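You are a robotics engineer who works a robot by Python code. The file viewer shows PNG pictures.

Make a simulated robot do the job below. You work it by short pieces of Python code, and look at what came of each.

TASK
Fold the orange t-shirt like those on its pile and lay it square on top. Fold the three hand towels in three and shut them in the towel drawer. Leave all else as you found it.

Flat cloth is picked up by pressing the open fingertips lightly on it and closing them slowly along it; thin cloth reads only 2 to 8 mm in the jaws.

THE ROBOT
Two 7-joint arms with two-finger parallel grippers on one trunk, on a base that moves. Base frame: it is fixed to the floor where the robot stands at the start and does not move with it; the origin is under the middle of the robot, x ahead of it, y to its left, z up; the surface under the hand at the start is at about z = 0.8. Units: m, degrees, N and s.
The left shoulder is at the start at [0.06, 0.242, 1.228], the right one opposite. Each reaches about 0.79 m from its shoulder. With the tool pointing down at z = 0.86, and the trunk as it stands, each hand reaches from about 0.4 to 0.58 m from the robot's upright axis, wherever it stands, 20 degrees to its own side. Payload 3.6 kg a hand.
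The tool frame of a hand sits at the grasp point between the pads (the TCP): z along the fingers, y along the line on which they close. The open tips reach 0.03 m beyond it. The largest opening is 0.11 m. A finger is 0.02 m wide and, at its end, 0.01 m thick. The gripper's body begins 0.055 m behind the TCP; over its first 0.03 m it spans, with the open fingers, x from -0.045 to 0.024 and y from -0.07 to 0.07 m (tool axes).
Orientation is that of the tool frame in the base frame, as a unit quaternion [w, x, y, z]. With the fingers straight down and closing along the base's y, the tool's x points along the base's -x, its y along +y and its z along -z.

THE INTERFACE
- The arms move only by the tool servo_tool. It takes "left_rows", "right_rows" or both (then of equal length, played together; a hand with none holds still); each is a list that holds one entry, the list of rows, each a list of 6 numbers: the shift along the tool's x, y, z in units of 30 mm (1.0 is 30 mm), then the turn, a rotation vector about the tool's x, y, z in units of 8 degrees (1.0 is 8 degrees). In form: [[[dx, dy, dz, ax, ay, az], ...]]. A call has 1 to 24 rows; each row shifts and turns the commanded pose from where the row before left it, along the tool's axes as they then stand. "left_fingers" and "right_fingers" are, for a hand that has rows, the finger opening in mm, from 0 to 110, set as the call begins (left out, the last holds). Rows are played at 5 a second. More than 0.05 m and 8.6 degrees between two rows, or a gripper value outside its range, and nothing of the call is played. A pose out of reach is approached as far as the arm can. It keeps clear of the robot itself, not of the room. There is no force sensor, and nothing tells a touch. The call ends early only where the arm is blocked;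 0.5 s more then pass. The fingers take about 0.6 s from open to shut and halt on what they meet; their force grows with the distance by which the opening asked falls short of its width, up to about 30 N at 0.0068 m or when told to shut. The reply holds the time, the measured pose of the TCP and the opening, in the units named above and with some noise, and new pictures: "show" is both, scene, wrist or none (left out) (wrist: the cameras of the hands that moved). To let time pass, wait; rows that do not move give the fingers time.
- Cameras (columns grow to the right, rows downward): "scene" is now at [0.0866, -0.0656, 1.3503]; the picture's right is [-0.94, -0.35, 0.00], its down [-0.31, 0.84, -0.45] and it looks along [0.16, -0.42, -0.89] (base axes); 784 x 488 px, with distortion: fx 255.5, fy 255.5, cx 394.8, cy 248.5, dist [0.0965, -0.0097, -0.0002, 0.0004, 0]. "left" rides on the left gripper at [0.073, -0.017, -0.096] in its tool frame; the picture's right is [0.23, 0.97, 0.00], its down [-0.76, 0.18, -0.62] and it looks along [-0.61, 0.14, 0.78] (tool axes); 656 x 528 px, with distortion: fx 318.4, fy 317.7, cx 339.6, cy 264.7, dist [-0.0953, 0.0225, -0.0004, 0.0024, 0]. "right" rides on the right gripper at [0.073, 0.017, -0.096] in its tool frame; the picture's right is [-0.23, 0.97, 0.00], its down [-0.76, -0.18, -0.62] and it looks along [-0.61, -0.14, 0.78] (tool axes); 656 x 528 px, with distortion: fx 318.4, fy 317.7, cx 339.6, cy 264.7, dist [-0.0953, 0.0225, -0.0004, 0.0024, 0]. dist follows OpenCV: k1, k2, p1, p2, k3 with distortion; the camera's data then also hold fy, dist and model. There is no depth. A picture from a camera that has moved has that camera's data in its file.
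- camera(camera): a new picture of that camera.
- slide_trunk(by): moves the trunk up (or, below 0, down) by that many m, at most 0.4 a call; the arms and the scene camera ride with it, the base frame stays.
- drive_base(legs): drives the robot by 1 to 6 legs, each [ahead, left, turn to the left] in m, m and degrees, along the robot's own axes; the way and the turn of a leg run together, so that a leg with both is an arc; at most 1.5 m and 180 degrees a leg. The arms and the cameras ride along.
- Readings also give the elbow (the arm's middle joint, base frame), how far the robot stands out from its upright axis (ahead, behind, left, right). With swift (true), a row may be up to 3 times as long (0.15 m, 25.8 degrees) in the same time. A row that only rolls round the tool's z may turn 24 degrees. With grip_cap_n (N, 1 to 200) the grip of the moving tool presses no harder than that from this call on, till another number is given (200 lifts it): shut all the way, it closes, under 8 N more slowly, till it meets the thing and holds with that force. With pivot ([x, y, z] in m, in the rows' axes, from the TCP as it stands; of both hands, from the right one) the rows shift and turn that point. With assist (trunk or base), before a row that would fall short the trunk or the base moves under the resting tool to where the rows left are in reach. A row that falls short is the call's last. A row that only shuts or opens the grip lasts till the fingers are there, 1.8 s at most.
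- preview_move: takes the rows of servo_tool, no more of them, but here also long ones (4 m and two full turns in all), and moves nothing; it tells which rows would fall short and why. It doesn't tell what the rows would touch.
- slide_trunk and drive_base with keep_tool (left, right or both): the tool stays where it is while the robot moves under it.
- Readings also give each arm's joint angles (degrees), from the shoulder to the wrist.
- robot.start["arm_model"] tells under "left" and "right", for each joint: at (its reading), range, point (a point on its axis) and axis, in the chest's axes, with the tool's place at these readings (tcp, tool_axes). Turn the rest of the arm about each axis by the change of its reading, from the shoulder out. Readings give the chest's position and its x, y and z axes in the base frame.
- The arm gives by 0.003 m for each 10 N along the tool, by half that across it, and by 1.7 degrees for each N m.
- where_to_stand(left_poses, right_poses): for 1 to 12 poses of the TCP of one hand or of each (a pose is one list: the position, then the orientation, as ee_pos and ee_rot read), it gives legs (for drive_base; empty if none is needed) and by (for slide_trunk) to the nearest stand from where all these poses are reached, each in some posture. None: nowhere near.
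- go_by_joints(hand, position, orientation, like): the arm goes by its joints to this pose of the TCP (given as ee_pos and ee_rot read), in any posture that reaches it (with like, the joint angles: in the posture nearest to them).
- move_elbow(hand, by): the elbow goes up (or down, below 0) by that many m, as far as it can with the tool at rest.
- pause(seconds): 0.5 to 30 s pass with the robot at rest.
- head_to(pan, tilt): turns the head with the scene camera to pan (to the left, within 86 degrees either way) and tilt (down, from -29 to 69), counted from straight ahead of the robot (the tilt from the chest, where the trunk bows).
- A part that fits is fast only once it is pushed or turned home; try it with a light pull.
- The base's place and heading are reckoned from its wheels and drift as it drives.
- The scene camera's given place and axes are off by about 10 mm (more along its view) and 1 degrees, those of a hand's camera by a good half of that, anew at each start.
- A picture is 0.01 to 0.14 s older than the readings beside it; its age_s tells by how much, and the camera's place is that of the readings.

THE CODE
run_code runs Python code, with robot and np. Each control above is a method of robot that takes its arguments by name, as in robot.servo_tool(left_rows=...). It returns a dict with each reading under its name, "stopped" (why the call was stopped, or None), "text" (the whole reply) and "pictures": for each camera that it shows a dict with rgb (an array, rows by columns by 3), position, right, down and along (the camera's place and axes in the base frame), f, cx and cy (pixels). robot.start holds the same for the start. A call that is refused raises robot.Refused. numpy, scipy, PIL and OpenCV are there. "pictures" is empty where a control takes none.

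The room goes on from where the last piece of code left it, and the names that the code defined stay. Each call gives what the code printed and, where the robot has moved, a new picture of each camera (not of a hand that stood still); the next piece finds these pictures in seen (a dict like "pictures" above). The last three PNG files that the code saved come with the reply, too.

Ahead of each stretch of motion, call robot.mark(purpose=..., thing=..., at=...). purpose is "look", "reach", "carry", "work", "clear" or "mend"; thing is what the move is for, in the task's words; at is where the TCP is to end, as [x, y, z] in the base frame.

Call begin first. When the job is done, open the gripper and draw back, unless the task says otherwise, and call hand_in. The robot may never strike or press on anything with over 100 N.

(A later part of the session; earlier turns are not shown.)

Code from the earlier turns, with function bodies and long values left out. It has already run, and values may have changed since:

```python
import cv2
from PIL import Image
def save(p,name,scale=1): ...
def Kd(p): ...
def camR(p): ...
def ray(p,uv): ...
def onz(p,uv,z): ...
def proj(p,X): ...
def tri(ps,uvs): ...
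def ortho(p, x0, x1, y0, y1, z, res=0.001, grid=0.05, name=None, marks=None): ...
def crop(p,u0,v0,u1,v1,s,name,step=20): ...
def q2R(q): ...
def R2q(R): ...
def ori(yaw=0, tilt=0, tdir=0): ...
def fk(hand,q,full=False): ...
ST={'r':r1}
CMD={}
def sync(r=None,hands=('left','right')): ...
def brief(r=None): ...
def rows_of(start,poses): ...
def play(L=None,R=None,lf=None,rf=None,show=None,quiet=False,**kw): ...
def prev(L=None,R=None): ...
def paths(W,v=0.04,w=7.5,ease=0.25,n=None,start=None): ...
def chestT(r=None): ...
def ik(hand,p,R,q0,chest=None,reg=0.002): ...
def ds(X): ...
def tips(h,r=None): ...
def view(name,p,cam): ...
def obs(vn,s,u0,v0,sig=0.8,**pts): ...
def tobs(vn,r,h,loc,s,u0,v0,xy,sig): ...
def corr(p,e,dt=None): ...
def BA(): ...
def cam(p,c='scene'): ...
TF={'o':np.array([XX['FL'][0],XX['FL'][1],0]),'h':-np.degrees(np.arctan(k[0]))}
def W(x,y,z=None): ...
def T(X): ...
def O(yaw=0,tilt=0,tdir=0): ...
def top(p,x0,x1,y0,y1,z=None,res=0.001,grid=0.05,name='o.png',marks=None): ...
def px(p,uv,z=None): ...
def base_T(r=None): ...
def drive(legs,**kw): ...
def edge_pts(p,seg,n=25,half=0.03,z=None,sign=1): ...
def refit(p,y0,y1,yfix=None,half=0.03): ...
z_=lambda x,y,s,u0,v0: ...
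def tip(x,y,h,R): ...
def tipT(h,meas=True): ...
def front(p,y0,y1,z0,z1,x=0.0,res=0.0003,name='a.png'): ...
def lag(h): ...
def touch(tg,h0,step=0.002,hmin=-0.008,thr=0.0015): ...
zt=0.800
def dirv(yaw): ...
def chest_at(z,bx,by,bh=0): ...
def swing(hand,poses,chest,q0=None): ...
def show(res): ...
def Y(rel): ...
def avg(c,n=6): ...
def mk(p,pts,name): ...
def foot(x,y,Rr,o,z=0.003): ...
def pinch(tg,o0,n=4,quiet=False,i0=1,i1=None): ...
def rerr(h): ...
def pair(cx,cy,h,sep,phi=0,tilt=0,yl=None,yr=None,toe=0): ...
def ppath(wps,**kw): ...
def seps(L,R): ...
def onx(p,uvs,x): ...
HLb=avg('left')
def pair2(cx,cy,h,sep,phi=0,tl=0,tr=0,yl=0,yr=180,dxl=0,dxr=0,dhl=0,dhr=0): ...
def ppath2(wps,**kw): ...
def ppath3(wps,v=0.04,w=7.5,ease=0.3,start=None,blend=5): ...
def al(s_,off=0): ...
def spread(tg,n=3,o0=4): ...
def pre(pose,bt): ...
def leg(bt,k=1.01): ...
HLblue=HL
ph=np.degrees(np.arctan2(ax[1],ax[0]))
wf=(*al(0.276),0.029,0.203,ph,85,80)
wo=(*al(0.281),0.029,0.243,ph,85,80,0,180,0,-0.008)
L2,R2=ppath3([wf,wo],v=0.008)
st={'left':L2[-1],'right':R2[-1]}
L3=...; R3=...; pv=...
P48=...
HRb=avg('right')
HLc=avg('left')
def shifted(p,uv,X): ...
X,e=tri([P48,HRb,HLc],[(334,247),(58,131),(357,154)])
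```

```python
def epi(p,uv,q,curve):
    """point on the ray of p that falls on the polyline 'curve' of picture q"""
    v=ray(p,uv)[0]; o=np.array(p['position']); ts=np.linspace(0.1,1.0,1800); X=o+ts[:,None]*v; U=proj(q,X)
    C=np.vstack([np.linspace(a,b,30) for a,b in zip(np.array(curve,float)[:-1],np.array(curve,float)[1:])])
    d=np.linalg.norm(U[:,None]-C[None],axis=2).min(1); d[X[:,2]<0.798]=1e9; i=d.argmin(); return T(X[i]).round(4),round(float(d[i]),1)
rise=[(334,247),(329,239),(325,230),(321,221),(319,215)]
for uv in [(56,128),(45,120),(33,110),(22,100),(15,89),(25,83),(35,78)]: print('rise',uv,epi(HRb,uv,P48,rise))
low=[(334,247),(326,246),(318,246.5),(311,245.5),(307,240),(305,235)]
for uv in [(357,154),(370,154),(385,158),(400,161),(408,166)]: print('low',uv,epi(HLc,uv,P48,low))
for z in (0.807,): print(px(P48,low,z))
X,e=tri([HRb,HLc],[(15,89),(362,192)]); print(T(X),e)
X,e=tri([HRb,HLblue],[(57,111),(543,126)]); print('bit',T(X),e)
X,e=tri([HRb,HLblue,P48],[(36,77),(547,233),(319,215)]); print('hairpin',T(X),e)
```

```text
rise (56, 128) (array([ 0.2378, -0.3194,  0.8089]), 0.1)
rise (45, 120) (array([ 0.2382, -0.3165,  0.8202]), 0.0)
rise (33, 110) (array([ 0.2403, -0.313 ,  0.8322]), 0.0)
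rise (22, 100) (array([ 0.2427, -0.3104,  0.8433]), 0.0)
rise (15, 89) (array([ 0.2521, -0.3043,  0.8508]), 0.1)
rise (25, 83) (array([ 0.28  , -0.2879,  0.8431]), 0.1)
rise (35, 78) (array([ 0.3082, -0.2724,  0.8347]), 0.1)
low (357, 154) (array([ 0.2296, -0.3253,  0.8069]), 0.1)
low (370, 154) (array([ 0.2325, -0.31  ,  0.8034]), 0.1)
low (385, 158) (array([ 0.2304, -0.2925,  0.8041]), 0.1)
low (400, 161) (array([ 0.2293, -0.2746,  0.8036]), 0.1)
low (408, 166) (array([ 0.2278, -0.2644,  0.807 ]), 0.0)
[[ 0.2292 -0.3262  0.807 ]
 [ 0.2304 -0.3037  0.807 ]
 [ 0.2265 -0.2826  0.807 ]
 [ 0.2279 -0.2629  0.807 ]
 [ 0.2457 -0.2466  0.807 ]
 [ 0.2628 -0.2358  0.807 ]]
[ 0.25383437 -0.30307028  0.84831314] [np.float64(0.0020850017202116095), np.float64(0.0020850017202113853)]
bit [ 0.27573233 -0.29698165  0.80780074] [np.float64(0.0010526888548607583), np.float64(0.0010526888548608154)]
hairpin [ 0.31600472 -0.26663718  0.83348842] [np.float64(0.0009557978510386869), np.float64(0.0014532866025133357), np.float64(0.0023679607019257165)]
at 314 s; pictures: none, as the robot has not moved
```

```python
qL=ST['r']['left_joint angles']; qR=ST['r']['right_joint angles']
def axp(x,y,ha,R):
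    """TCP pose with the middle of the fingertips at height ha"""
    return (W(x,y,zt+ha)-0.03*R.apply([0,0,1]),R)
for bt in ((-0.245,-0.33,0),(-0.26,-0.30,0)):
    ch=chest_at(1.239,*bt); print(bt)
    seq=[CMD['right'],axp(0.16,-0.46,0.14,O(215,55,40)),axp(0.22,-0.41,0.09,O(255,62,75)),axp(0.24,-0.35,0.042,O(270,66,90)),axp(0.24,-0.295,0.02,O(270,66,90)),axp(0.25,-0.29,0.14,O(225,62,85)),axp(0.26,-0.27,0.3,O(170,62,80)),axp(0.27,-0.25,0.45,O(120,62,75)),axp(0.27,-0.24,0.6,O(75,62,70))]
    show(swing('right',seq[1:],ch,qR))
ch=chest_at(1.239,-0.365,-0.18)
print('later'); show(swing('right',[axp(0.42,-0.31,0.5,O(60,80,45)),axp(0.2,-0.31,0.3,O(80,75,70)),axp(0.06,-0.31,0.14,O(50,60,80)),axp(0.16,-0.30,0.015,O(-15,50,75))],ch,[110,10,-70,50,70,-70,30]))
```

```text
(-0.245, -0.33, 0)
    [45, 65, -77, 138, 21, -48, -107] err 0.000 0.0 elbow [-0.08, -0.84, 1.12]
    [78, 48, -113, 99, -10, 17, -117] err 0.000 0.0 elbow [0.02, -0.79, 1.16]
    [71, 29, -110, 70, -15, 44, -131] err 0.000 0.0 elbow [0.07, -0.7, 1.11]
    [68, 20, -109, 62, -14, 42, -131] err 0.000 0.0 elbow [0.07, -0.65, 1.09]
    [95, 25, -126, 88, 13, 23, -86] err 0.000 0.0 elbow [0.11, -0.68, 1.21]
    [125, 19, -137, 100, 43, 22, -38] err 0.000 0.0 elbow [0.09, -0.66, 1.36]
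    [151, 7, -147, 96, 49, 36, 22] err 0.000 0.0 elbow [0.01, -0.59, 1.48]
    [163, 3, -147, 80, 29, 47, 94] err 0.000 0.0 elbow [-0.04, -0.57, 1.52]
(-0.26, -0.3, 0)
    [48, 70, -78, 135, 23, -40, -111] err 0.000 0.0 elbow [-0.11, -0.82, 1.14]
    [78, 50, -112, 95, -13, 24, -118] err 0.000 0.0 elbow [0.0, -0.77, 1.16]
    [71, 30, -110, 65, -18, 51, -134] err 0.000 0.0 elbow [0.05, -0.68, 1.11]
    [68, 22, -109, 58, -17, 48, -133] err 0.000 0.0 elbow [0.06, -0.63, 1.09]
    [95, 27, -126, 85, 8, 29, -85] err 0.000 0.0 elbow [0.08, -0.66, 1.21]
    [126, 22, -139, 98, 36, 27, -36] err 0.000 0.0 elbow [0.07, -0.64, 1.36]
    [149, 12, -147, 94, 40, 37, 26] err 0.000 0.0 elbow [0.0, -0.59, 1.47]
    [161, 7, -147, 79, 24, 50, 94] err 0.000 0.0 elbow [-0.05, -0.56, 1.51]
later
    [92, 17, -44, 39, 113, -55, -44] err 0.000 0.0 elbow [-0.0, -0.5, 1.24]
    [53, 47, -41, 94, 131, -56, -49] err 0.000 0.0 elbow [-0.13, -0.64, 1.1]
    [41, 60, -57, 110, 124, -47, -20] err 0.000 0.0 elbow [-0.19, -0.68, 1.1]
    [53, 40, -74, 75, 123, -45, 31] err 0.000 0.0 elbow [-0.11, -0.6, 1.07]
at 314 s; pictures: none, as the robot has not moved
```

```python
for bt in ((-0.245,-0.33,0),(-0.245,-0.22,0),(-0.245,-0.40,0)):
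    ch=chest_at(1.239,*bt); print(bt)
    for tl,td in ((62,90),(55,85),(50,80)):
        seq=[axp(0.24,-0.295,0.02,O(180+td,tl,td))]
        for q0 in ([40,30,-50,70,130,-50,40],):
            show(swing('right',seq,ch,q0))
```

```text
(-0.245, -0.33, 0)
    [81, 14, -134, 65, 20, 40, -148] err 0.000 0.0 elbow [0.1, -0.63, 1.14]
    [87, 14, -138, 74, 33, 26, -147] err 0.000 0.0 elbow [0.11, -0.63, 1.17]
    [90, 13, -139, 80, 46, 15, -149] err 0.000 0.0 elbow [0.12, -0.62, 1.18]
(-0.245, -0.22, 0)
    [82, 28, -134, 67, 9, 50, -150] err 0.000 0.0 elbow [0.08, -0.59, 1.15]
    [88, 27, -140, 77, 20, 35, -148] err 0.000 0.0 elbow [0.09, -0.59, 1.18]
    [92, 27, -143, 84, 32, 24, -148] err 0.000 0.0 elbow [0.1, -0.59, 1.2]
(-0.245, -0.4, 0)
    [80, 4, -135, 58, 25, 37, -145] err 0.000 0.0 elbow [0.11, -0.64, 1.13]
    [85, 3, -138, 67, 38, 23, -144] err 0.000 0.0 elbow [0.12, -0.64, 1.16]
    [88, 2, -138, 73, 52, 12, -147] err 0.000 0.0 elbow [0.12, -0.63, 1.17]
at 314 s; pictures: none, as the robot has not moved
```

```python
bt=(-0.25,-0.25,0); RG=O(90,42,90)
ap=axp(0.237,-0.30-0.669*0.09,0.015+0.743*0.09+0.02,RG)
rl=tip(0.23,0.0,0.25,O(-65,40,-65))
a1=tip(0.09,-0.35,0.14,O(-15,45,-10)); b1=tip(0.10,-0.65,0.125,O(160,42,25))
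L,R=paths({'left':[a1,pre(rl,bt)],'right':[b1,pre(ap,bt)]},v=0.04,w=8,ease=0.3)
print(len(L),T(L[-1][0]),T(R[-1][0]),leg(bt)); pv=prev(L,R)
```

```text
21 [ 0.12348072 -0.22491872  1.07940921] [ 0.17627025 -0.61945192  0.92416434] [[0.08357177328333505, 0.2795474466085668, -5.521468123369399]]
PREVIEW: every row is in reach
at 314 s; pictures: scene
```

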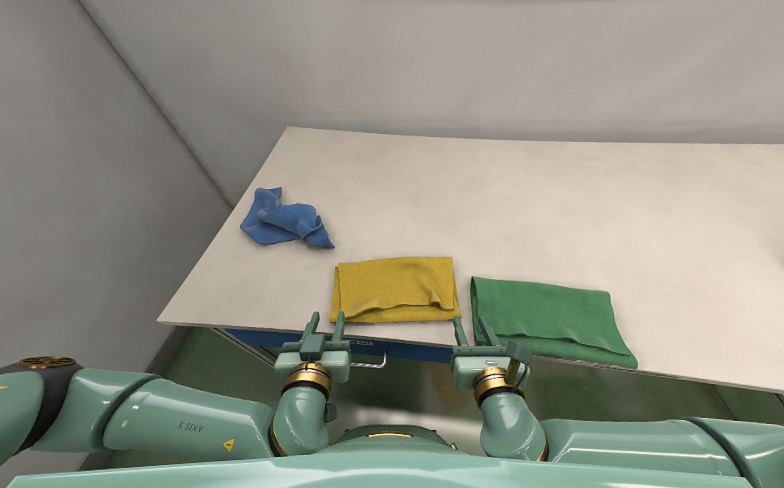

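```python
robot.mark(purpose='reach',thing='blue hand towel',at=axp(0.237,-0.30,0.015,RG)[0].tolist())
r=play(L,R,lf=42,rf=36); r=drive(leg(bt))
P49=avg('scene'); refit(P49,-0.03,-0.6,half=0.015); save(P49['rgb'],'s.png'); HR=avg('right'); HL=avg('left')
```

```text
t=318.1 stopped=None
 left p=[0.441, -0.212, 1.0801] err_mm=[-0.4, 0.8, 0.7] ang=0.1 open=0.0418 q=[98.4, 74.2, -95.0, 111.8, 128.0, -61.5, -18.6] elbow=[0.199, 0.103, 1.2399]
 right p=[0.3807, -0.6053, 0.9238] err_mm=[-0.4, 0.9, -0.4] ang=0.2 open=0.0355 q=[49.9, 39.3, -53.9, 91.5, 112.6, -79.3, -33.6] elbow=[0.0911, -0.849, 1.0649]
 base=[-0.0725, -0.3862, -10.9] chest=[-0.033, -0.3951, 1.2398] out=[0.54, 0.31, 0.6, 0.5]
t=320.4 stopped=None
 left p=[0.5981, -0.0122, 1.08] err_mm=[0.0, 0.0, 0.0] ang=0.0 open=0.0418 q=[98.4, 74.1, -95.0, 111.8, 127.9, -61.5, -18.2] elbow=[0.3851, 0.3229, 1.2397]
 right p=[0.5029, -0.3983, 0.9238] err_mm=[0.0, 0.0, 0.0] ang=0.0 open=0.0355 q=[49.9, 39.3, -53.9, 91.6, 112.4, -79.3, -33.6] elbow=[0.1929, -0.6149, 1.0652]
 base=[0.0735, -0.1407, -16.2] chest=[0.1093, -0.152, 1.2396] out=[0.54, 0.32, 0.6, 0.5]
base in table frame [-0.2499 -0.2593  0.1399]
edge n 34 x at mid -0.0010 angle 0.02 rms 0.0003
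base in table frame [-0.2489 -0.2594  0.164 ]
at 320 s; pictures: scene, right, left, s.png
```

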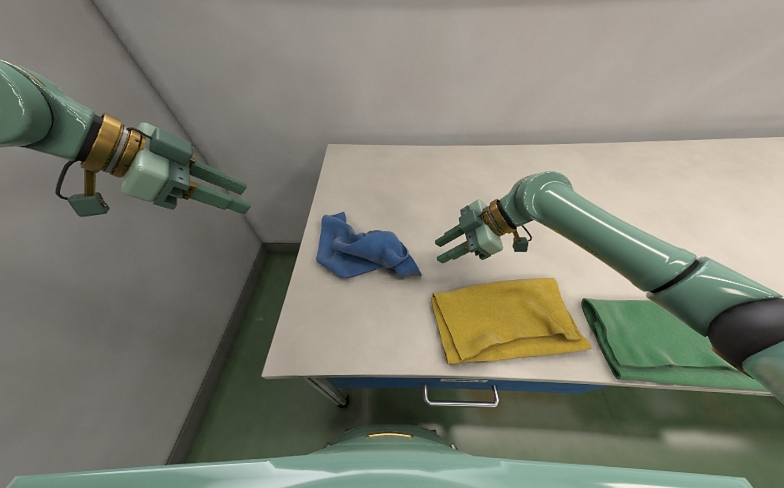

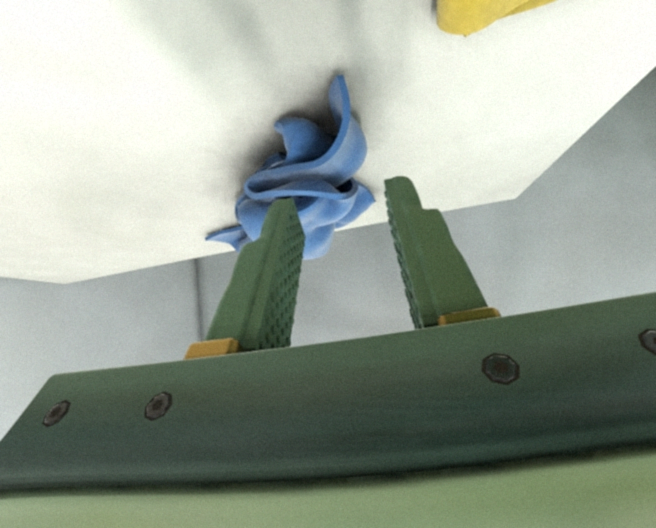

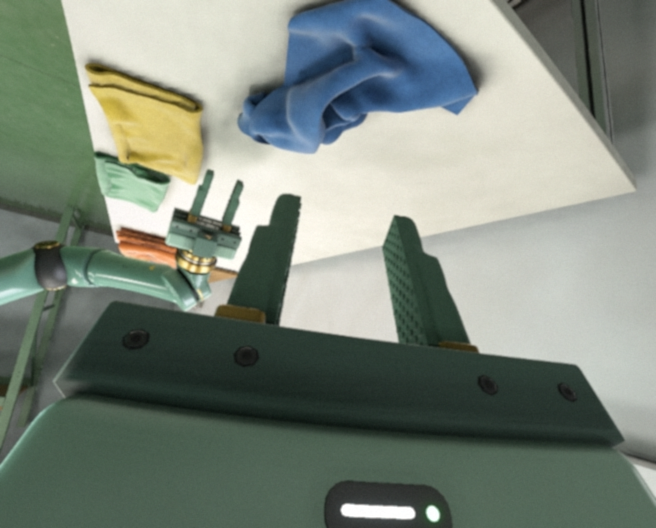

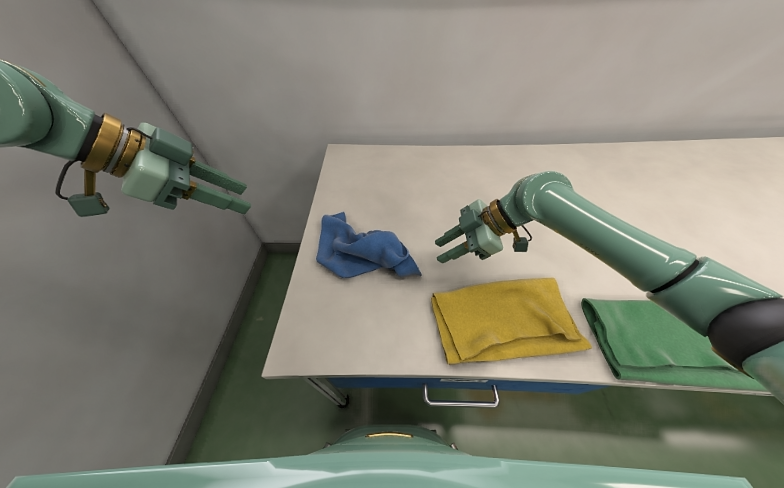

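```python
print(px(P49,[[262,376.3]],0.8)); dy=px(P49,[[262,376.3]],0.8)[0,1]; TF['o']=W(0,dy,0); print(np.round(base_T(),4),tipT('right'))
crop(HR,195,60,395,270,4,'a.png'); crop(P49,305,202,430,290,8,'b.png',10)
X,e=tri([P49,HR],[(421.5,275.5),(340,74)]); print(T(X),e)
rise=[(421.5,275.5),(417,266),(412,257),(408,250),(404,244)]
for uv in [(341,78),(345,100),(345,120),(338,145),(322,161),(290,167),(250,182)]: print(uv,epi(HR,uv,P49,rise))
```

```text
[[-0.0009 -0.0056  0.8   ]]
[-0.2489 -0.2538  0.164 ] [ 0.2357 -0.3599  0.0948]
[ 0.22837696 -0.32922789  0.80683629] [np.float64(0.0015098671833429637), np.float64(0.0015098671833428882)]
(341, 78) (array([ 0.2294, -0.3278,  0.8096]), 0.2)
(345, 100) (array([ 0.2293, -0.3237,  0.8216]), 0.0)
(345, 120) (array([ 0.2313, -0.3195,  0.8317]), 0.2)
(338, 145) (array([ 0.238 , -0.3131,  0.8429]), 0.1)
(322, 161) (array([ 0.2497, -0.3065,  0.8474]), 0.1)
(290, 167) (array([ 0.2721, -0.2986,  0.8425]), 0.1)
(250, 182) (array([ 0.306 , -0.2848,  0.8396]), 0.8)
at 320 s; pictures: a.png, b.png
```

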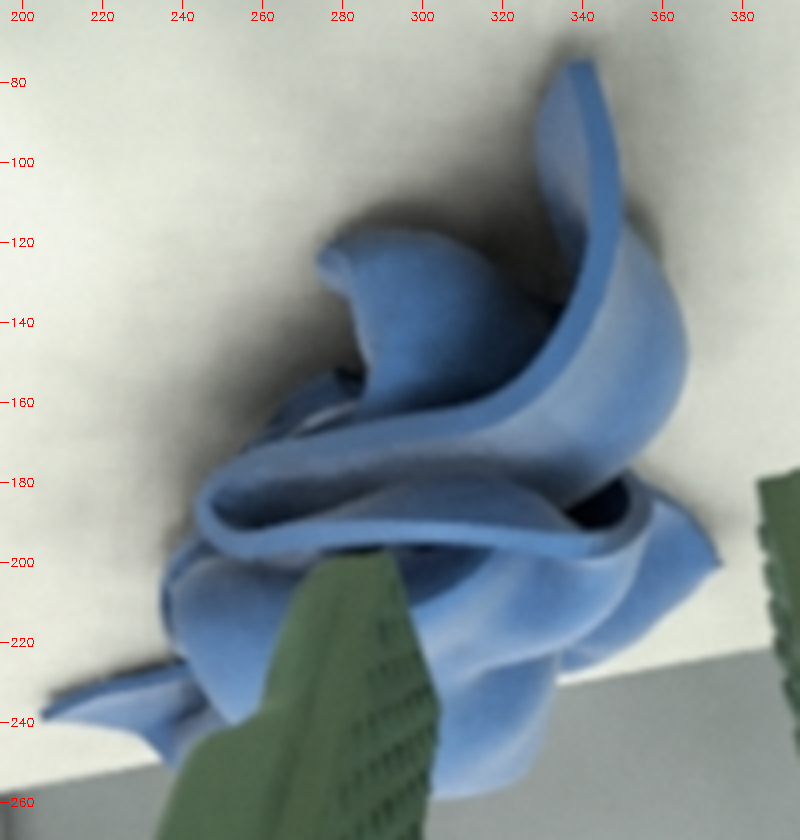

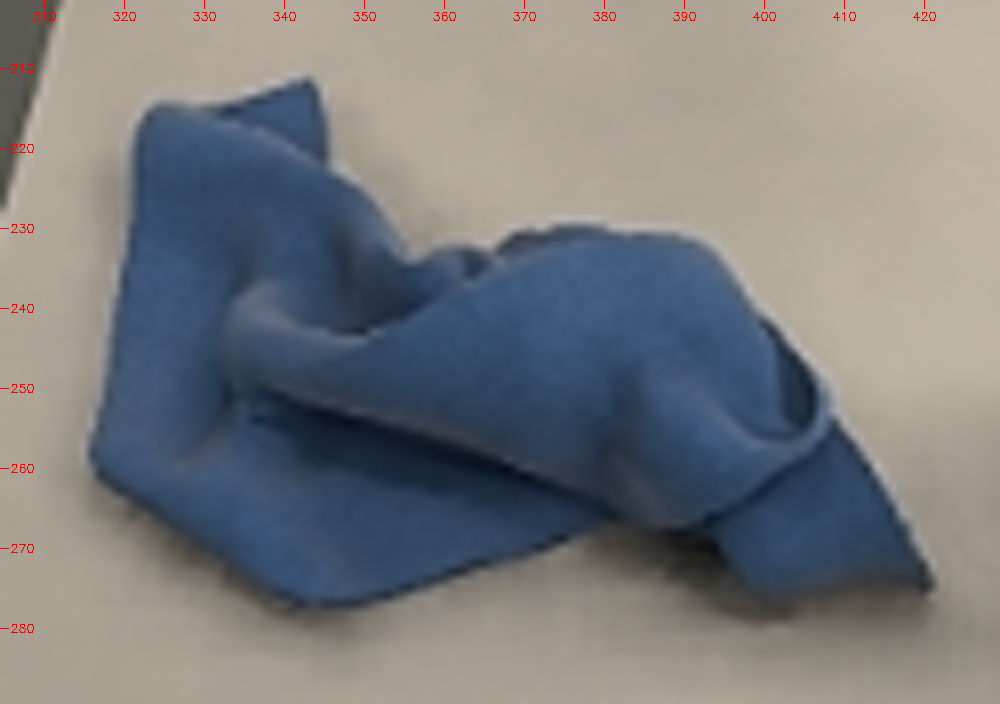

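```python
gB=(0.232,-0.303,0.016)
_,R=paths({'right':[axp(gB[0],gB[1]-0.669*0.055,gB[2]+0.743*0.055,RG),axp(*gB,RG)]},v=0.018,ease=0.6)
pv=prev(None,R)
if 'every row' in pv['text']:
    robot.mark(purpose='reach',thing='blue hand towel',at=R[-1][0].tolist())
    r=play(None,R,show='wrist'); save(r['pictures']['right']['rgb'],'a.png'); print(tipT('right'))
    r=play(None,[R[-1]],rf=0,show='both')
```

```text
PREVIEW: every row is in reach
t=322.6 stopped=None
 left p=[0.5973, -0.0131, 1.0805] err_mm=[-0.8, -0.9, 0.5] ang=0.1 open=0.0418 q=[98.4, 74.1, -95.0, 111.9, 127.9, -61.6, -18.2] elbow=[0.3851, 0.3229, 1.2397]
 right p=[0.5145, -0.3429, 0.8383] err_mm=[-0.9, -0.2, 0.0] ang=0.2 open=0.0355 q=[44.5, 27.7, -56.3, 79.9, 101.9, -71.2, -41.1] elbow=[0.2093, -0.563, 1.0229]
 base=[0.0733, -0.141, -16.2] chest=[0.1086, -0.1527, 1.2397] out=[0.54, 0.32, 0.6, 0.44]
[ 0.2311 -0.3034  0.0093]
t=323.2 stopped=None
 left p=[0.5973, -0.0131, 1.0804] err_mm=[-0.8, -0.9, 0.4] ang=0.1 open=0.0418 q=[98.4, 74.1, -95.0, 111.8, 127.9, -61.5, -18.2] elbow=[0.3851, 0.3229, 1.2397]
 right p=[0.5149, -0.343, 0.8392] err_mm=[-0.5, -0.3, 0.9] ang=0.2 open=0.0030 q=[44.6, 27.7, -56.4, 79.9, 101.9, -71.3, -41.0] elbow=[0.2101, -0.563, 1.023]
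 base=[0.0733, -0.141, -16.2] chest=[0.1085, -0.1528, 1.2397] out=[0.54, 0.32, 0.6, 0.44]
at 323 s; pictures: scene, right, a.png
```

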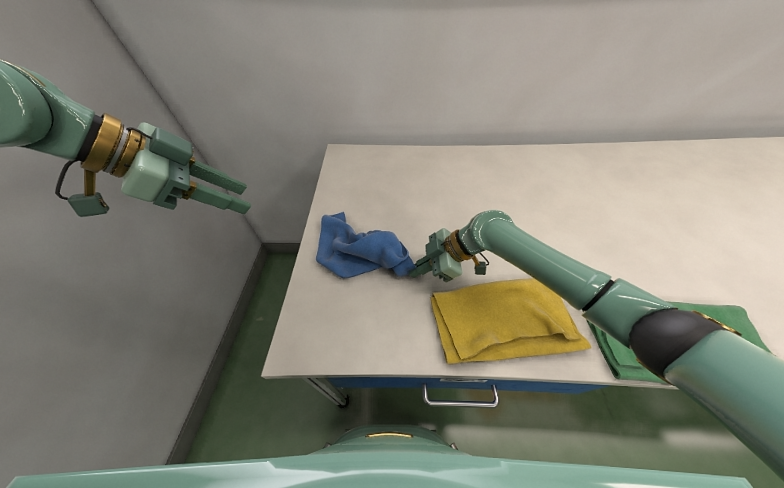

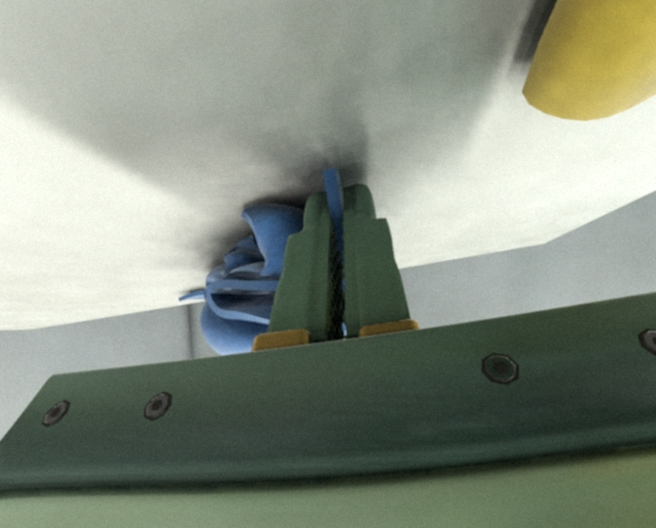

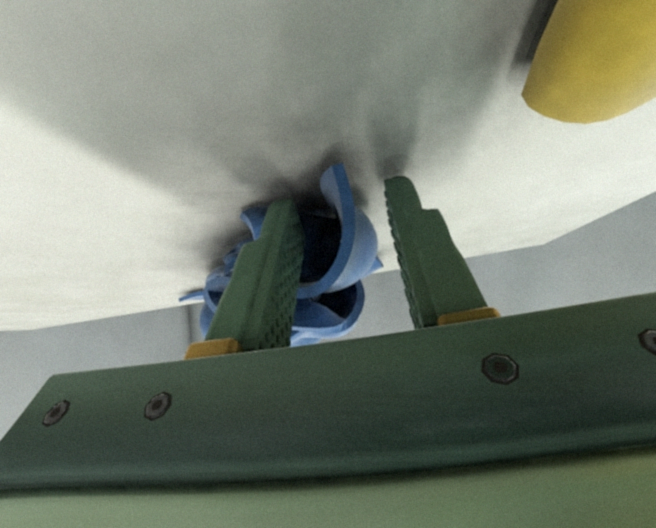

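```python
_,R=paths({'right':[axp(0.245,-0.295,0.12,O(95,44,85)),axp(0.28,-0.25,0.34,O(112,50,62)),axp(0.30,-0.23,0.60,O(132,58,42))]},v=0.04,ease=0.4)
pv=prev(None,R); print(len(R))
if 'every row' in pv['text']:
    robot.mark(purpose='work',thing='blue hand towel',at=R[-1][0].tolist())
    r=play(None,R,show='both')
    P50=avg('scene'); HL=avg('left'); save(HL['rgb'],'a.png')
```

```text
PREVIEW: every row is in reach
20
t=327.8 stopped=None
 left p=[0.5975, -0.0133, 1.0803] err_mm=[-0.6, -1.1, 0.3] ang=0.1 open=0.0418 q=[98.3, 74.1, -95.1, 111.8, 127.8, -61.4, -18.4] elbow=[0.3851, 0.323, 1.2411]
 right p=[0.5832, -0.2852, 1.4163] err_mm=[-0.7, -1.7, 0.4] ang=0.1 open=0.0029 q=[108.1, 16.1, -51.1, 88.6, 101.1, -99.2, -30.4] elbow=[0.3251, -0.535, 1.3209]
 base=[0.0733, -0.141, -16.2] chest=[0.1086, -0.1528, 1.2407] out=[0.56, 0.32, 0.6, 0.38]
at 328 s; pictures: scene, right, a.png
```

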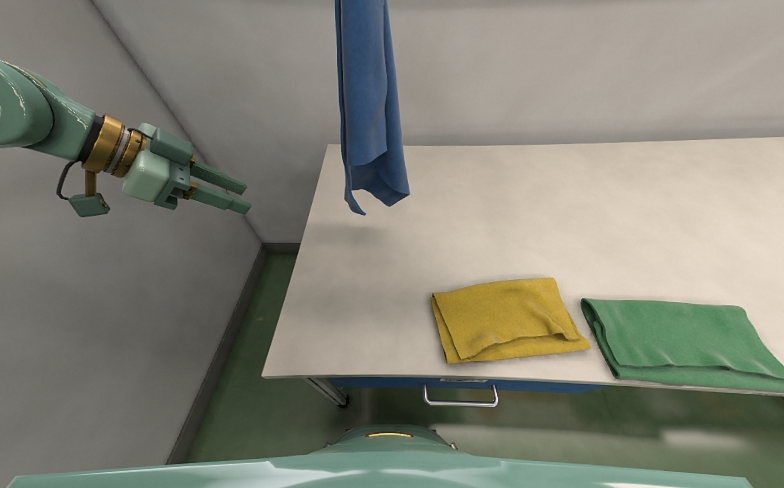

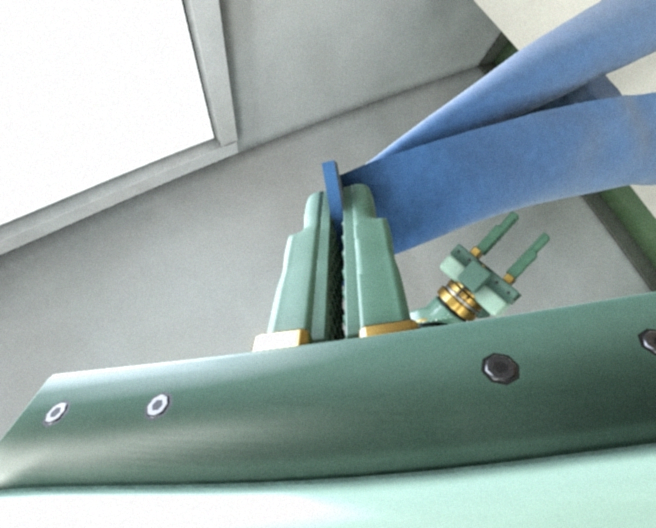

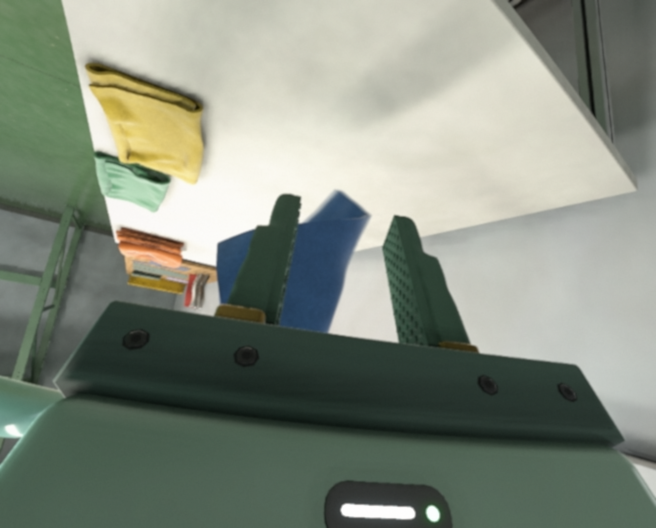

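```python
P50=avg('scene'); HL=avg('left'); HR=avg('right')
im=P50['rgb'].astype(float); Q=dict(P50); Q['rgb']=np.clip(255*(im/255)**0.6,0,255).astype(np.uint8)
crop(Q,300,0,450,230,4,'a.png',10)
Q=dict(HL); Q['rgb']=np.clip(255*(HL['rgb']/255)**0.6,0,255).astype(np.uint8); crop(Q,190,170,400,345,4,'b.png')
crop(HR,300,0,656,300,3,'c.png')
```

```text
at 331 s; pictures: a.png, b.png, c.png
```

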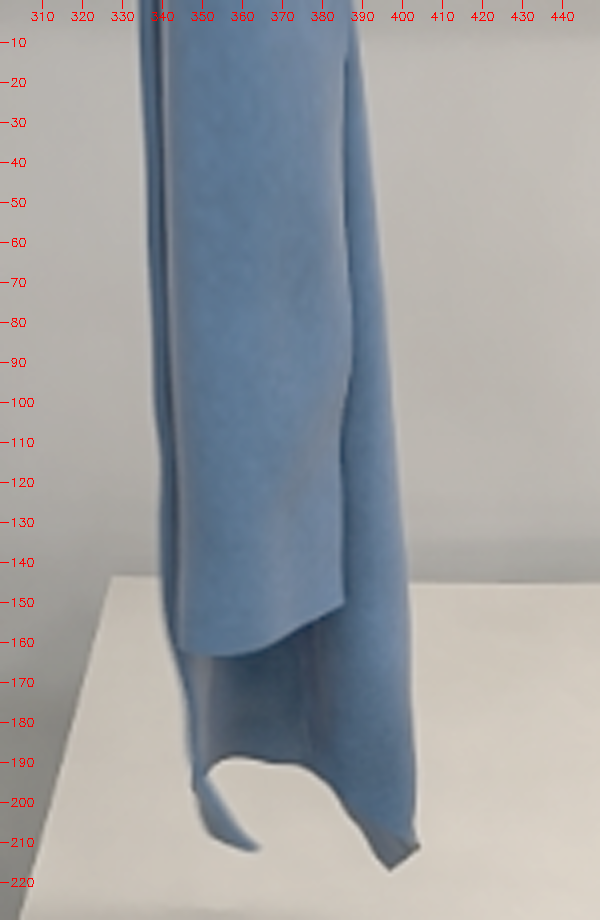

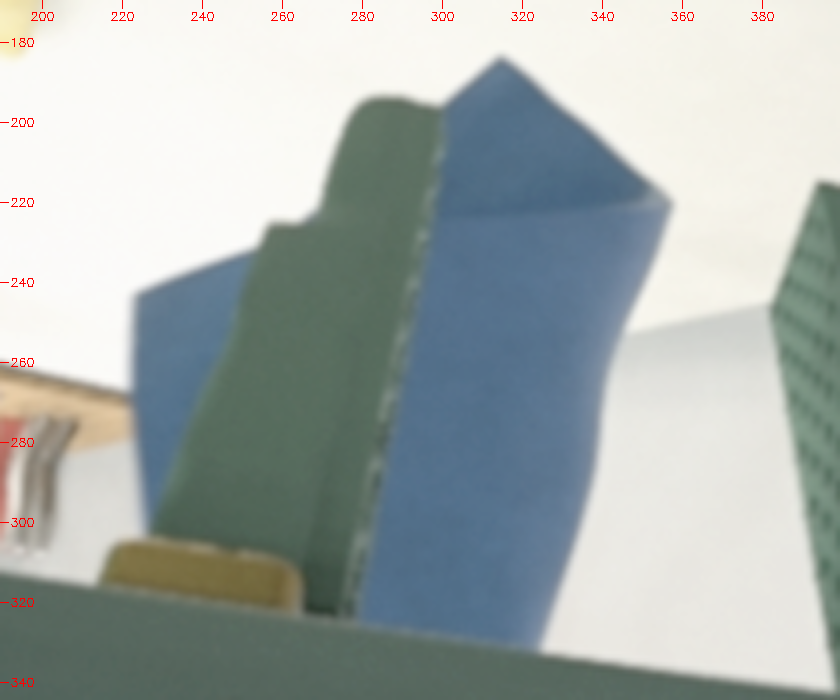

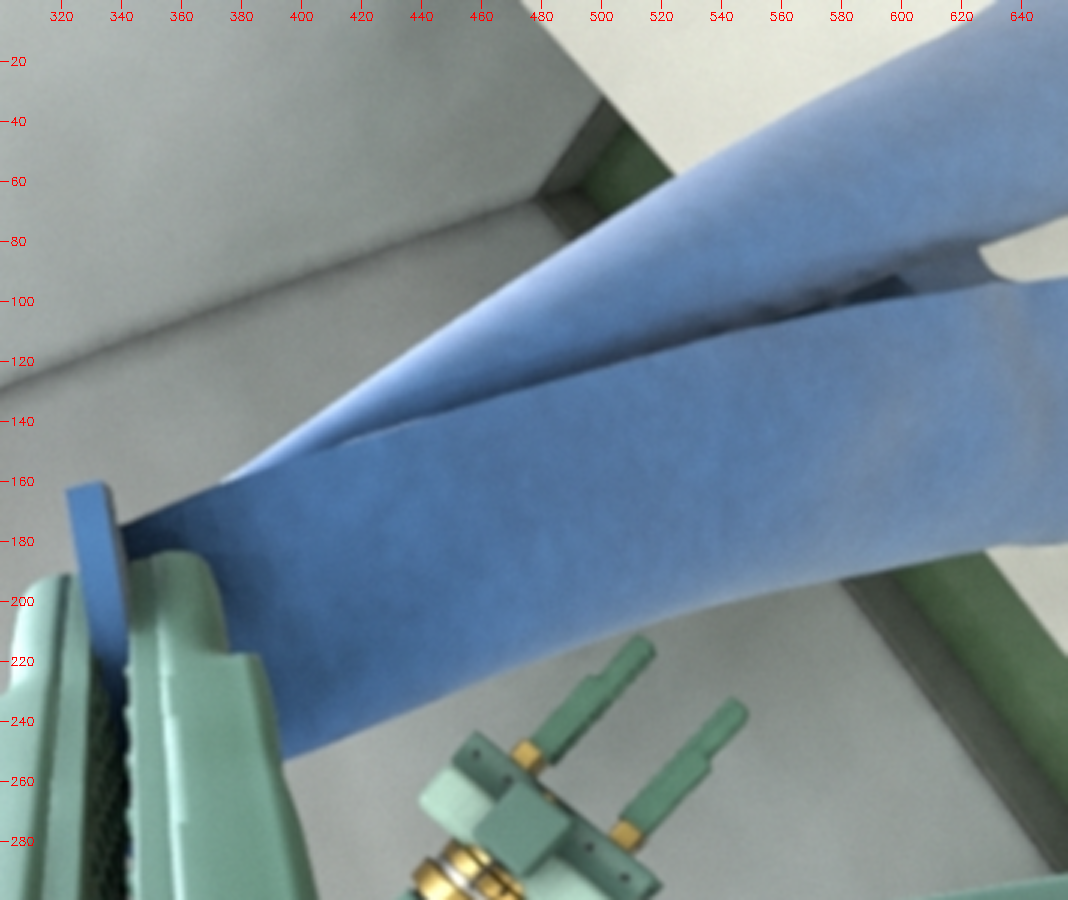

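```python
for a in [(397,216.5),(404,211),(365,212),(385,150),(348,196),(343,160)]:
    for b in [(315,184),(357,221),(223,243)]:
        X,e=tri([P50,HL],[a,b])
        if e[0]<0.015: print(a,b,T(X).round(3),round(e[0],4),'dist from grasp %.3f'%np.linalg.norm(T(X)-[0.30,-0.23,1.40]))
for x in (0.15,0.2,0.25,0.3): 
    q=onx(P50,[(385,150),(343,160),(386,15),(340,15)],x); print(x,q.tolist(),np.linalg.norm(q[0]-[0.30,-0.23,1.40]).round(3),proj(HL,W(*q[0])).round(0),proj(HR,W(*q[0])).round(0))
edge=[(386,0),(386,60),(387,90),(385,120),(385,150)]
for uv in [(380,158),(440,139),(520,119),(600,100),(650,93)]: print(uv,epi(HR,uv,P50,edge))
```

```text
(397, 216.5) (315, 184) [ 0.342 -0.266  0.903] 0.0005 dist from grasp 0.500
(397, 216.5) (223, 243) [ 0.232 -0.263  1.022] 0.0023 dist from grasp 0.386
(404, 211) (315, 184) [ 0.356 -0.284  0.899] 0.0076 dist from grasp 0.507
(404, 211) (223, 243) [ 0.239 -0.277  1.022] 0.003 dist from grasp 0.385
(365, 212) (315, 184) [ 0.307 -0.19   0.946] 0.005 dist from grasp 0.456
(365, 212) (223, 243) [ 0.222 -0.204  1.037] 0.0017 dist from grasp 0.372
(348, 196) (357, 221) [ 0.338 -0.152  0.98 ] 0.0058 dist from grasp 0.429
0.15 [[0.15, -0.246, 1.21], [0.15, -0.197, 1.196], [0.15, -0.249, 1.318], [0.15, -0.215, 1.317]] 0.243 [[101. 409.]] [[799. 289.]]
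0.2 [[0.2, -0.244, 1.178], [0.2, -0.186, 1.162], [0.2, -0.248, 1.306], [0.2, -0.207, 1.305]] 0.244 [[165. 378.]] [[746. 191.]]
0.25 [[0.25, -0.242, 1.146], [0.25, -0.174, 1.127], [0.25, -0.246, 1.295], [0.25, -0.199, 1.294]] 0.259 [[220. 352.]] [[707. 113.]]
0.3 [[0.3, -0.24, 1.114], [0.3, -0.163, 1.092], [0.3, -0.245, 1.284], [0.3, -0.191, 1.282]] 0.286 [[268. 329.]] [[674.  50.]]
(380, 158) (array([ 0.3451, -0.164 ,  1.3238]), 89.2)
(440, 139) (array([ 0.3242, -0.2017,  1.3064]), 43.5)
(520, 119) (array([ 0.3003, -0.2422,  1.2966]), 3.0)
(600, 100) (array([ 0.29  , -0.2445,  1.2354]), 0.2)
(650, 93) (array([ 0.28  , -0.2429,  1.1844]), 0.2)
at 331 s; pictures: none, as the robot has not moved
```

```python
robot.mark(purpose='look',thing='blue hand towel',at=CMD['right'][0].tolist())
r=robot.head_to(pan=0,tilt=22); ST['r']=r
P51=avg('scene'); Q=dict(P51); Q['rgb']=np.clip(255*(P51['rgb']/255)**0.7,0,255).astype(np.uint8)
crop(Q,300,40,480,240,5,'a.png',10); crop(Q,300,200,460,380,5,'b.png',10)
```

```text
at 332 s; pictures: scene, a.png, b.png
```

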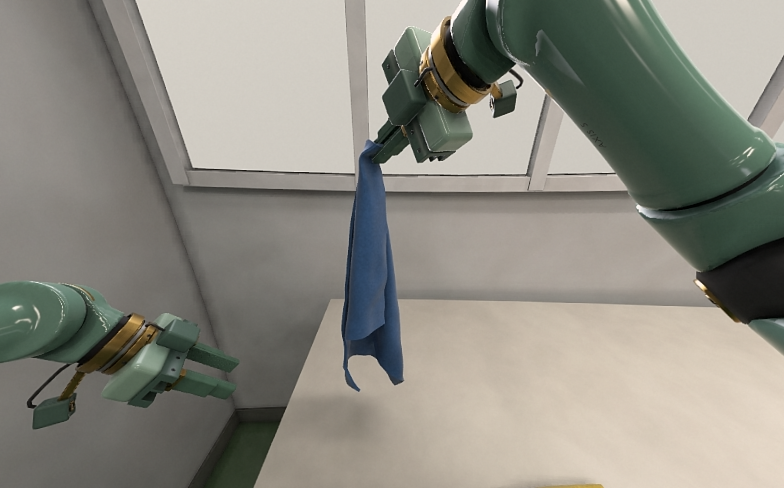

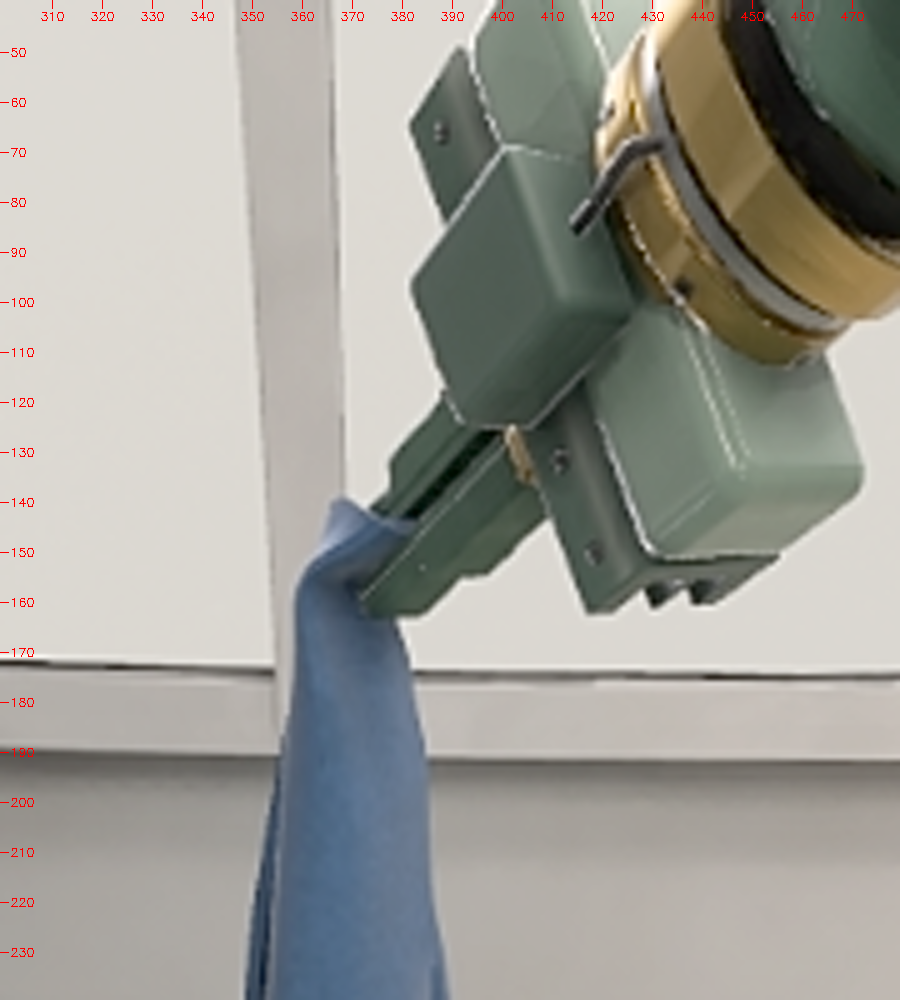

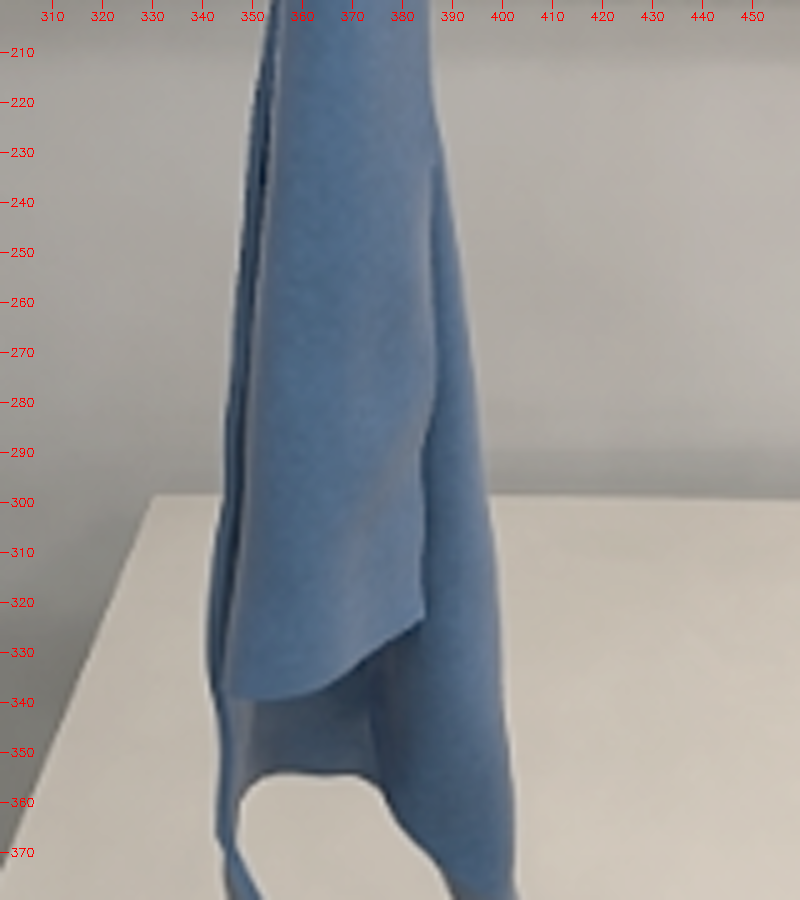

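```python
_,R=paths({'right':[axp(0.28,-0.225,0.60,O(185,62,50)),axp(0.27,-0.22,0.60,O(240,68,60))]},v=0.03,w=6.5,ease=0.5)
pv=prev(None,R); print(len(R))
if 'every row' in pv['text']:
    robot.mark(purpose='work',thing='blue hand towel',at=R[-1][0].tolist())
    r=play(None,R,show='both')
```

```text
PREVIEW: every row is in reach
22
t=339.9 stopped=None
 left p=[0.5973, -0.0131, 1.0805] err_mm=[-0.8, -0.9, 0.5] ang=0.1 open=0.0418 q=[98.4, 74.1, -95.0, 111.8, 127.9, -61.5, -18.3] elbow=[0.385, 0.323, 1.2402]
 right p=[0.5601, -0.2753, 1.4113] err_mm=[-0.6, -1.6, 0.1] ang=0.3 open=0.0029 q=[93.2, 14.7, -34.9, 95.9, 101.2, -93.8, -139.2] elbow=[0.337, -0.5361, 1.247]
 base=[0.0733, -0.141, -16.2] chest=[0.1086, -0.1527, 1.2402] out=[0.53, 0.32, 0.6, 0.38]
at 340 s; pictures: scene, right
```

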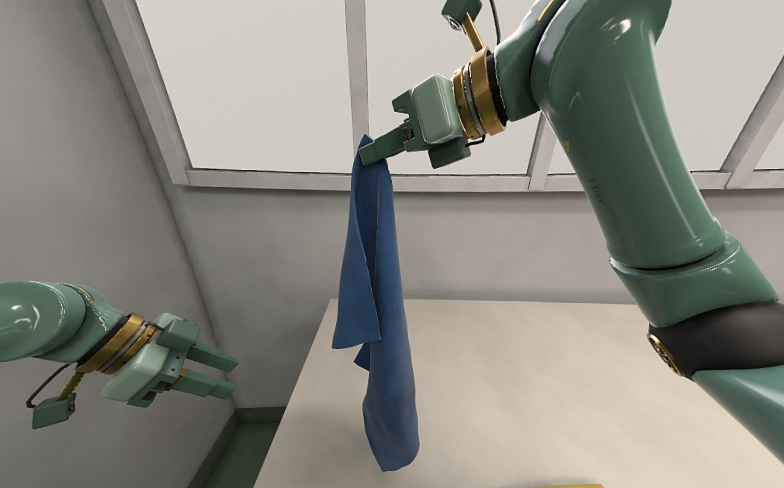

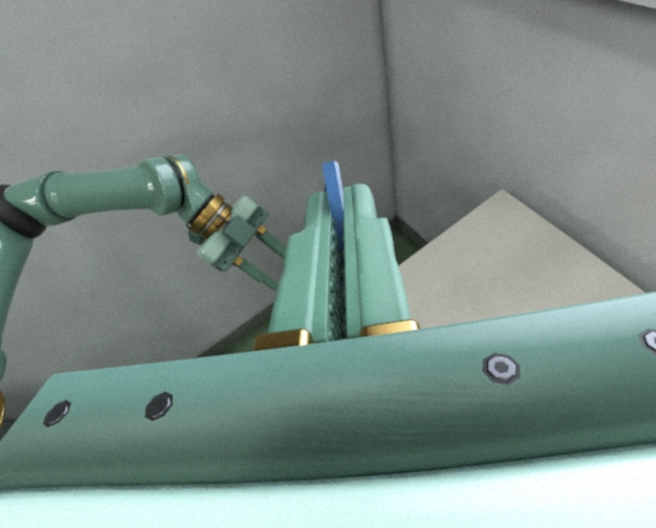

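```python
import time
time.sleep(2.0)
ps=[]
for i in range(4):
    p=robot.camera(camera='scene'); ps.append(p['pictures']['scene']['rgb'][120:488,310:450]); print(p['time']); time.sleep(0.35)
Image.fromarray(cv2.resize(np.clip(255*(np.hstack(ps)/255)**0.7,0,255).astype(np.uint8),None,fx=2.4,fy=2.4,interpolation=cv2.INTER_CUBIC)).save('a.png')
HL=avg('left'); save(HL['rgb'],'b.png')
```

```text
Traceback (most recent call last):
  File "code154", line 6, in <module>
    p=robot.camera(camera='scene'); ps.append(p['pictures']['scene']['rgb'][120:488,310:450]); print(p['time']); time.sleep(0.35)
                                                                                                     ~^^^^^^^^
KeyError: 'time'
at 342 s; pictures: none, as the robot has not moved
```

```python
ps=[]
for i in range(4):
    p=robot.camera(camera='scene'); ps.append(p['pictures']['scene']['rgb'][120:488,310:450]); time.sleep(0.35)
Image.fromarray(cv2.resize(np.clip(255*(np.hstack(ps)/255)**0.7,0,255).astype(np.uint8),None,fx=2.4,fy=2.4,interpolation=cv2.INTER_CUBIC)).save('a.png')
HL=avg('left'); save(HL['rgb'],'b.png')
```

```text
at 345 s; pictures: a.png, b.png
```

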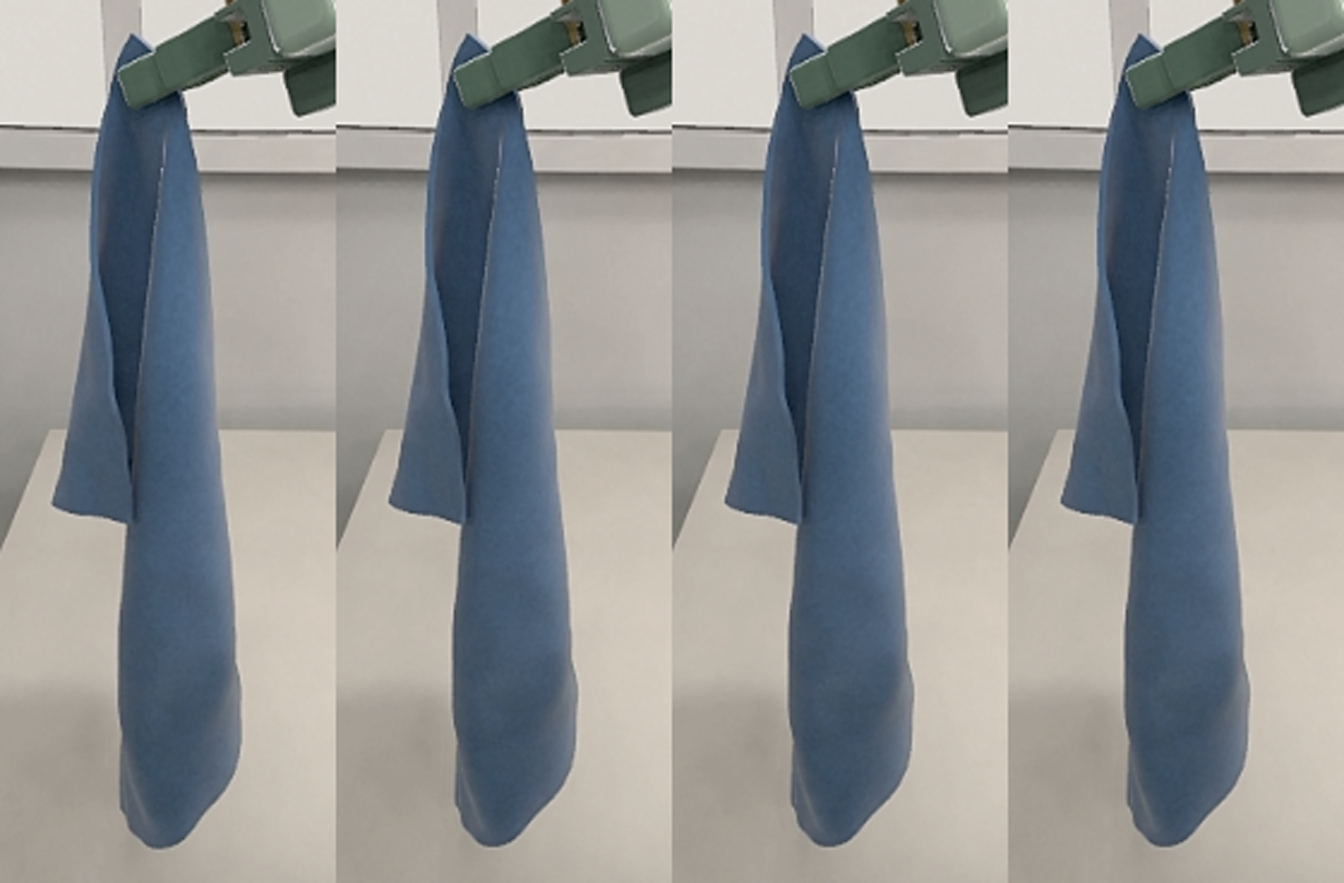

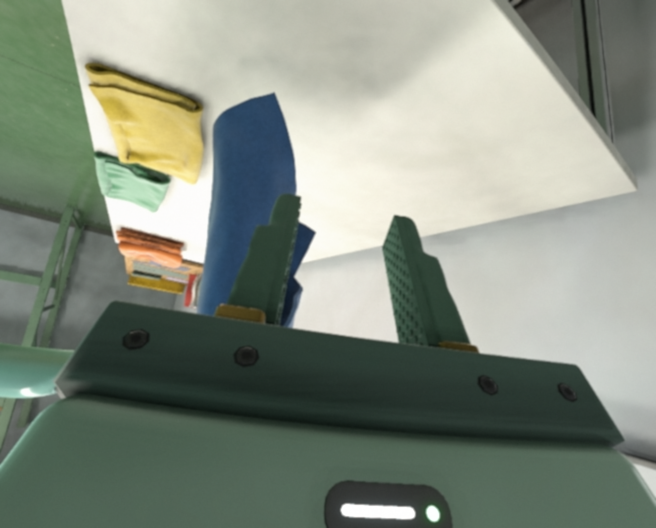

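```python
P52=avg('scene'); HL=avg('left')
Q=dict(P52); Q['rgb']=np.clip(255*(P52['rgb']/255)**0.6,0,255).astype(np.uint8); crop(Q,315,270,435,488,4,'a.png',10)
Q=dict(HL); Q['rgb']=np.clip(255*(HL['rgb']/255)**0.6,0,255).astype(np.uint8); crop(Q,180,80,340,335,4,'b.png',10)
for a in [(361,457),(376,474),(409,440),(332,329),(364,337)]:
    for b in [(275,94),(315,232),(302,288),(215,122)]:
        X,e=tri([P52,HL],[a,b])
        if e[0]<0.012: print(a,b,T(X).round(3),round(e[0],4),'dist from grasp %.3f'%np.linalg.norm(T(X)-[0.27,-0.22,1.40]))
for x in (0.18,0.21,0.24,0.27,0.3,0.33): 
    q=onx(P52,[(364,337),(332,329)],x); print(x,q.tolist(),np.linalg.norm(q-[0.27,-0.22,1.40],axis=1).round(3),proj(HL,W(*q[0])).round(0),proj(HL,W(*q[1])).round(0))
```

```text
(361, 457) (275, 94) [ 0.233 -0.199  0.849] 0.0035 dist from grasp 0.553
(361, 457) (215, 122) [ 0.187 -0.205  0.916] 0.0044 dist from grasp 0.491
(376, 474) (215, 122) [ 0.183 -0.232  0.896] 0.0033 dist from grasp 0.512
(364, 337) (302, 288) [ 0.313 -0.2    1.062] 0.002 dist from grasp 0.342
0.18 [[0.18, -0.219, 1.18], [0.18, -0.178, 1.194]] [0.238 0.229] [[144. 385.]] [[143. 415.]]
0.21 [[0.21, -0.215, 1.153], [0.21, -0.169, 1.168]] [0.254 0.245] [[184. 359.]] [[190. 386.]]
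0.24 [[0.24, -0.21, 1.126], [0.24, -0.16, 1.142]] [0.276 0.267] [[222. 335.]] [[234. 360.]]
0.27 [[0.27, -0.206, 1.099], [0.27, -0.151, 1.116]] [0.301 0.292] [[257. 313.]] [[275. 335.]]
0.3 [[0.3, -0.202, 1.071], [0.3, -0.143, 1.09]] [0.331 0.321] [[288. 292.]] [[313. 311.]]
0.33 [[0.33, -0.198, 1.044], [0.33, -0.134, 1.065]] [0.362 0.351] [[317. 274.]] [[347. 291.]]
at 345 s; pictures: a.png, b.png
```

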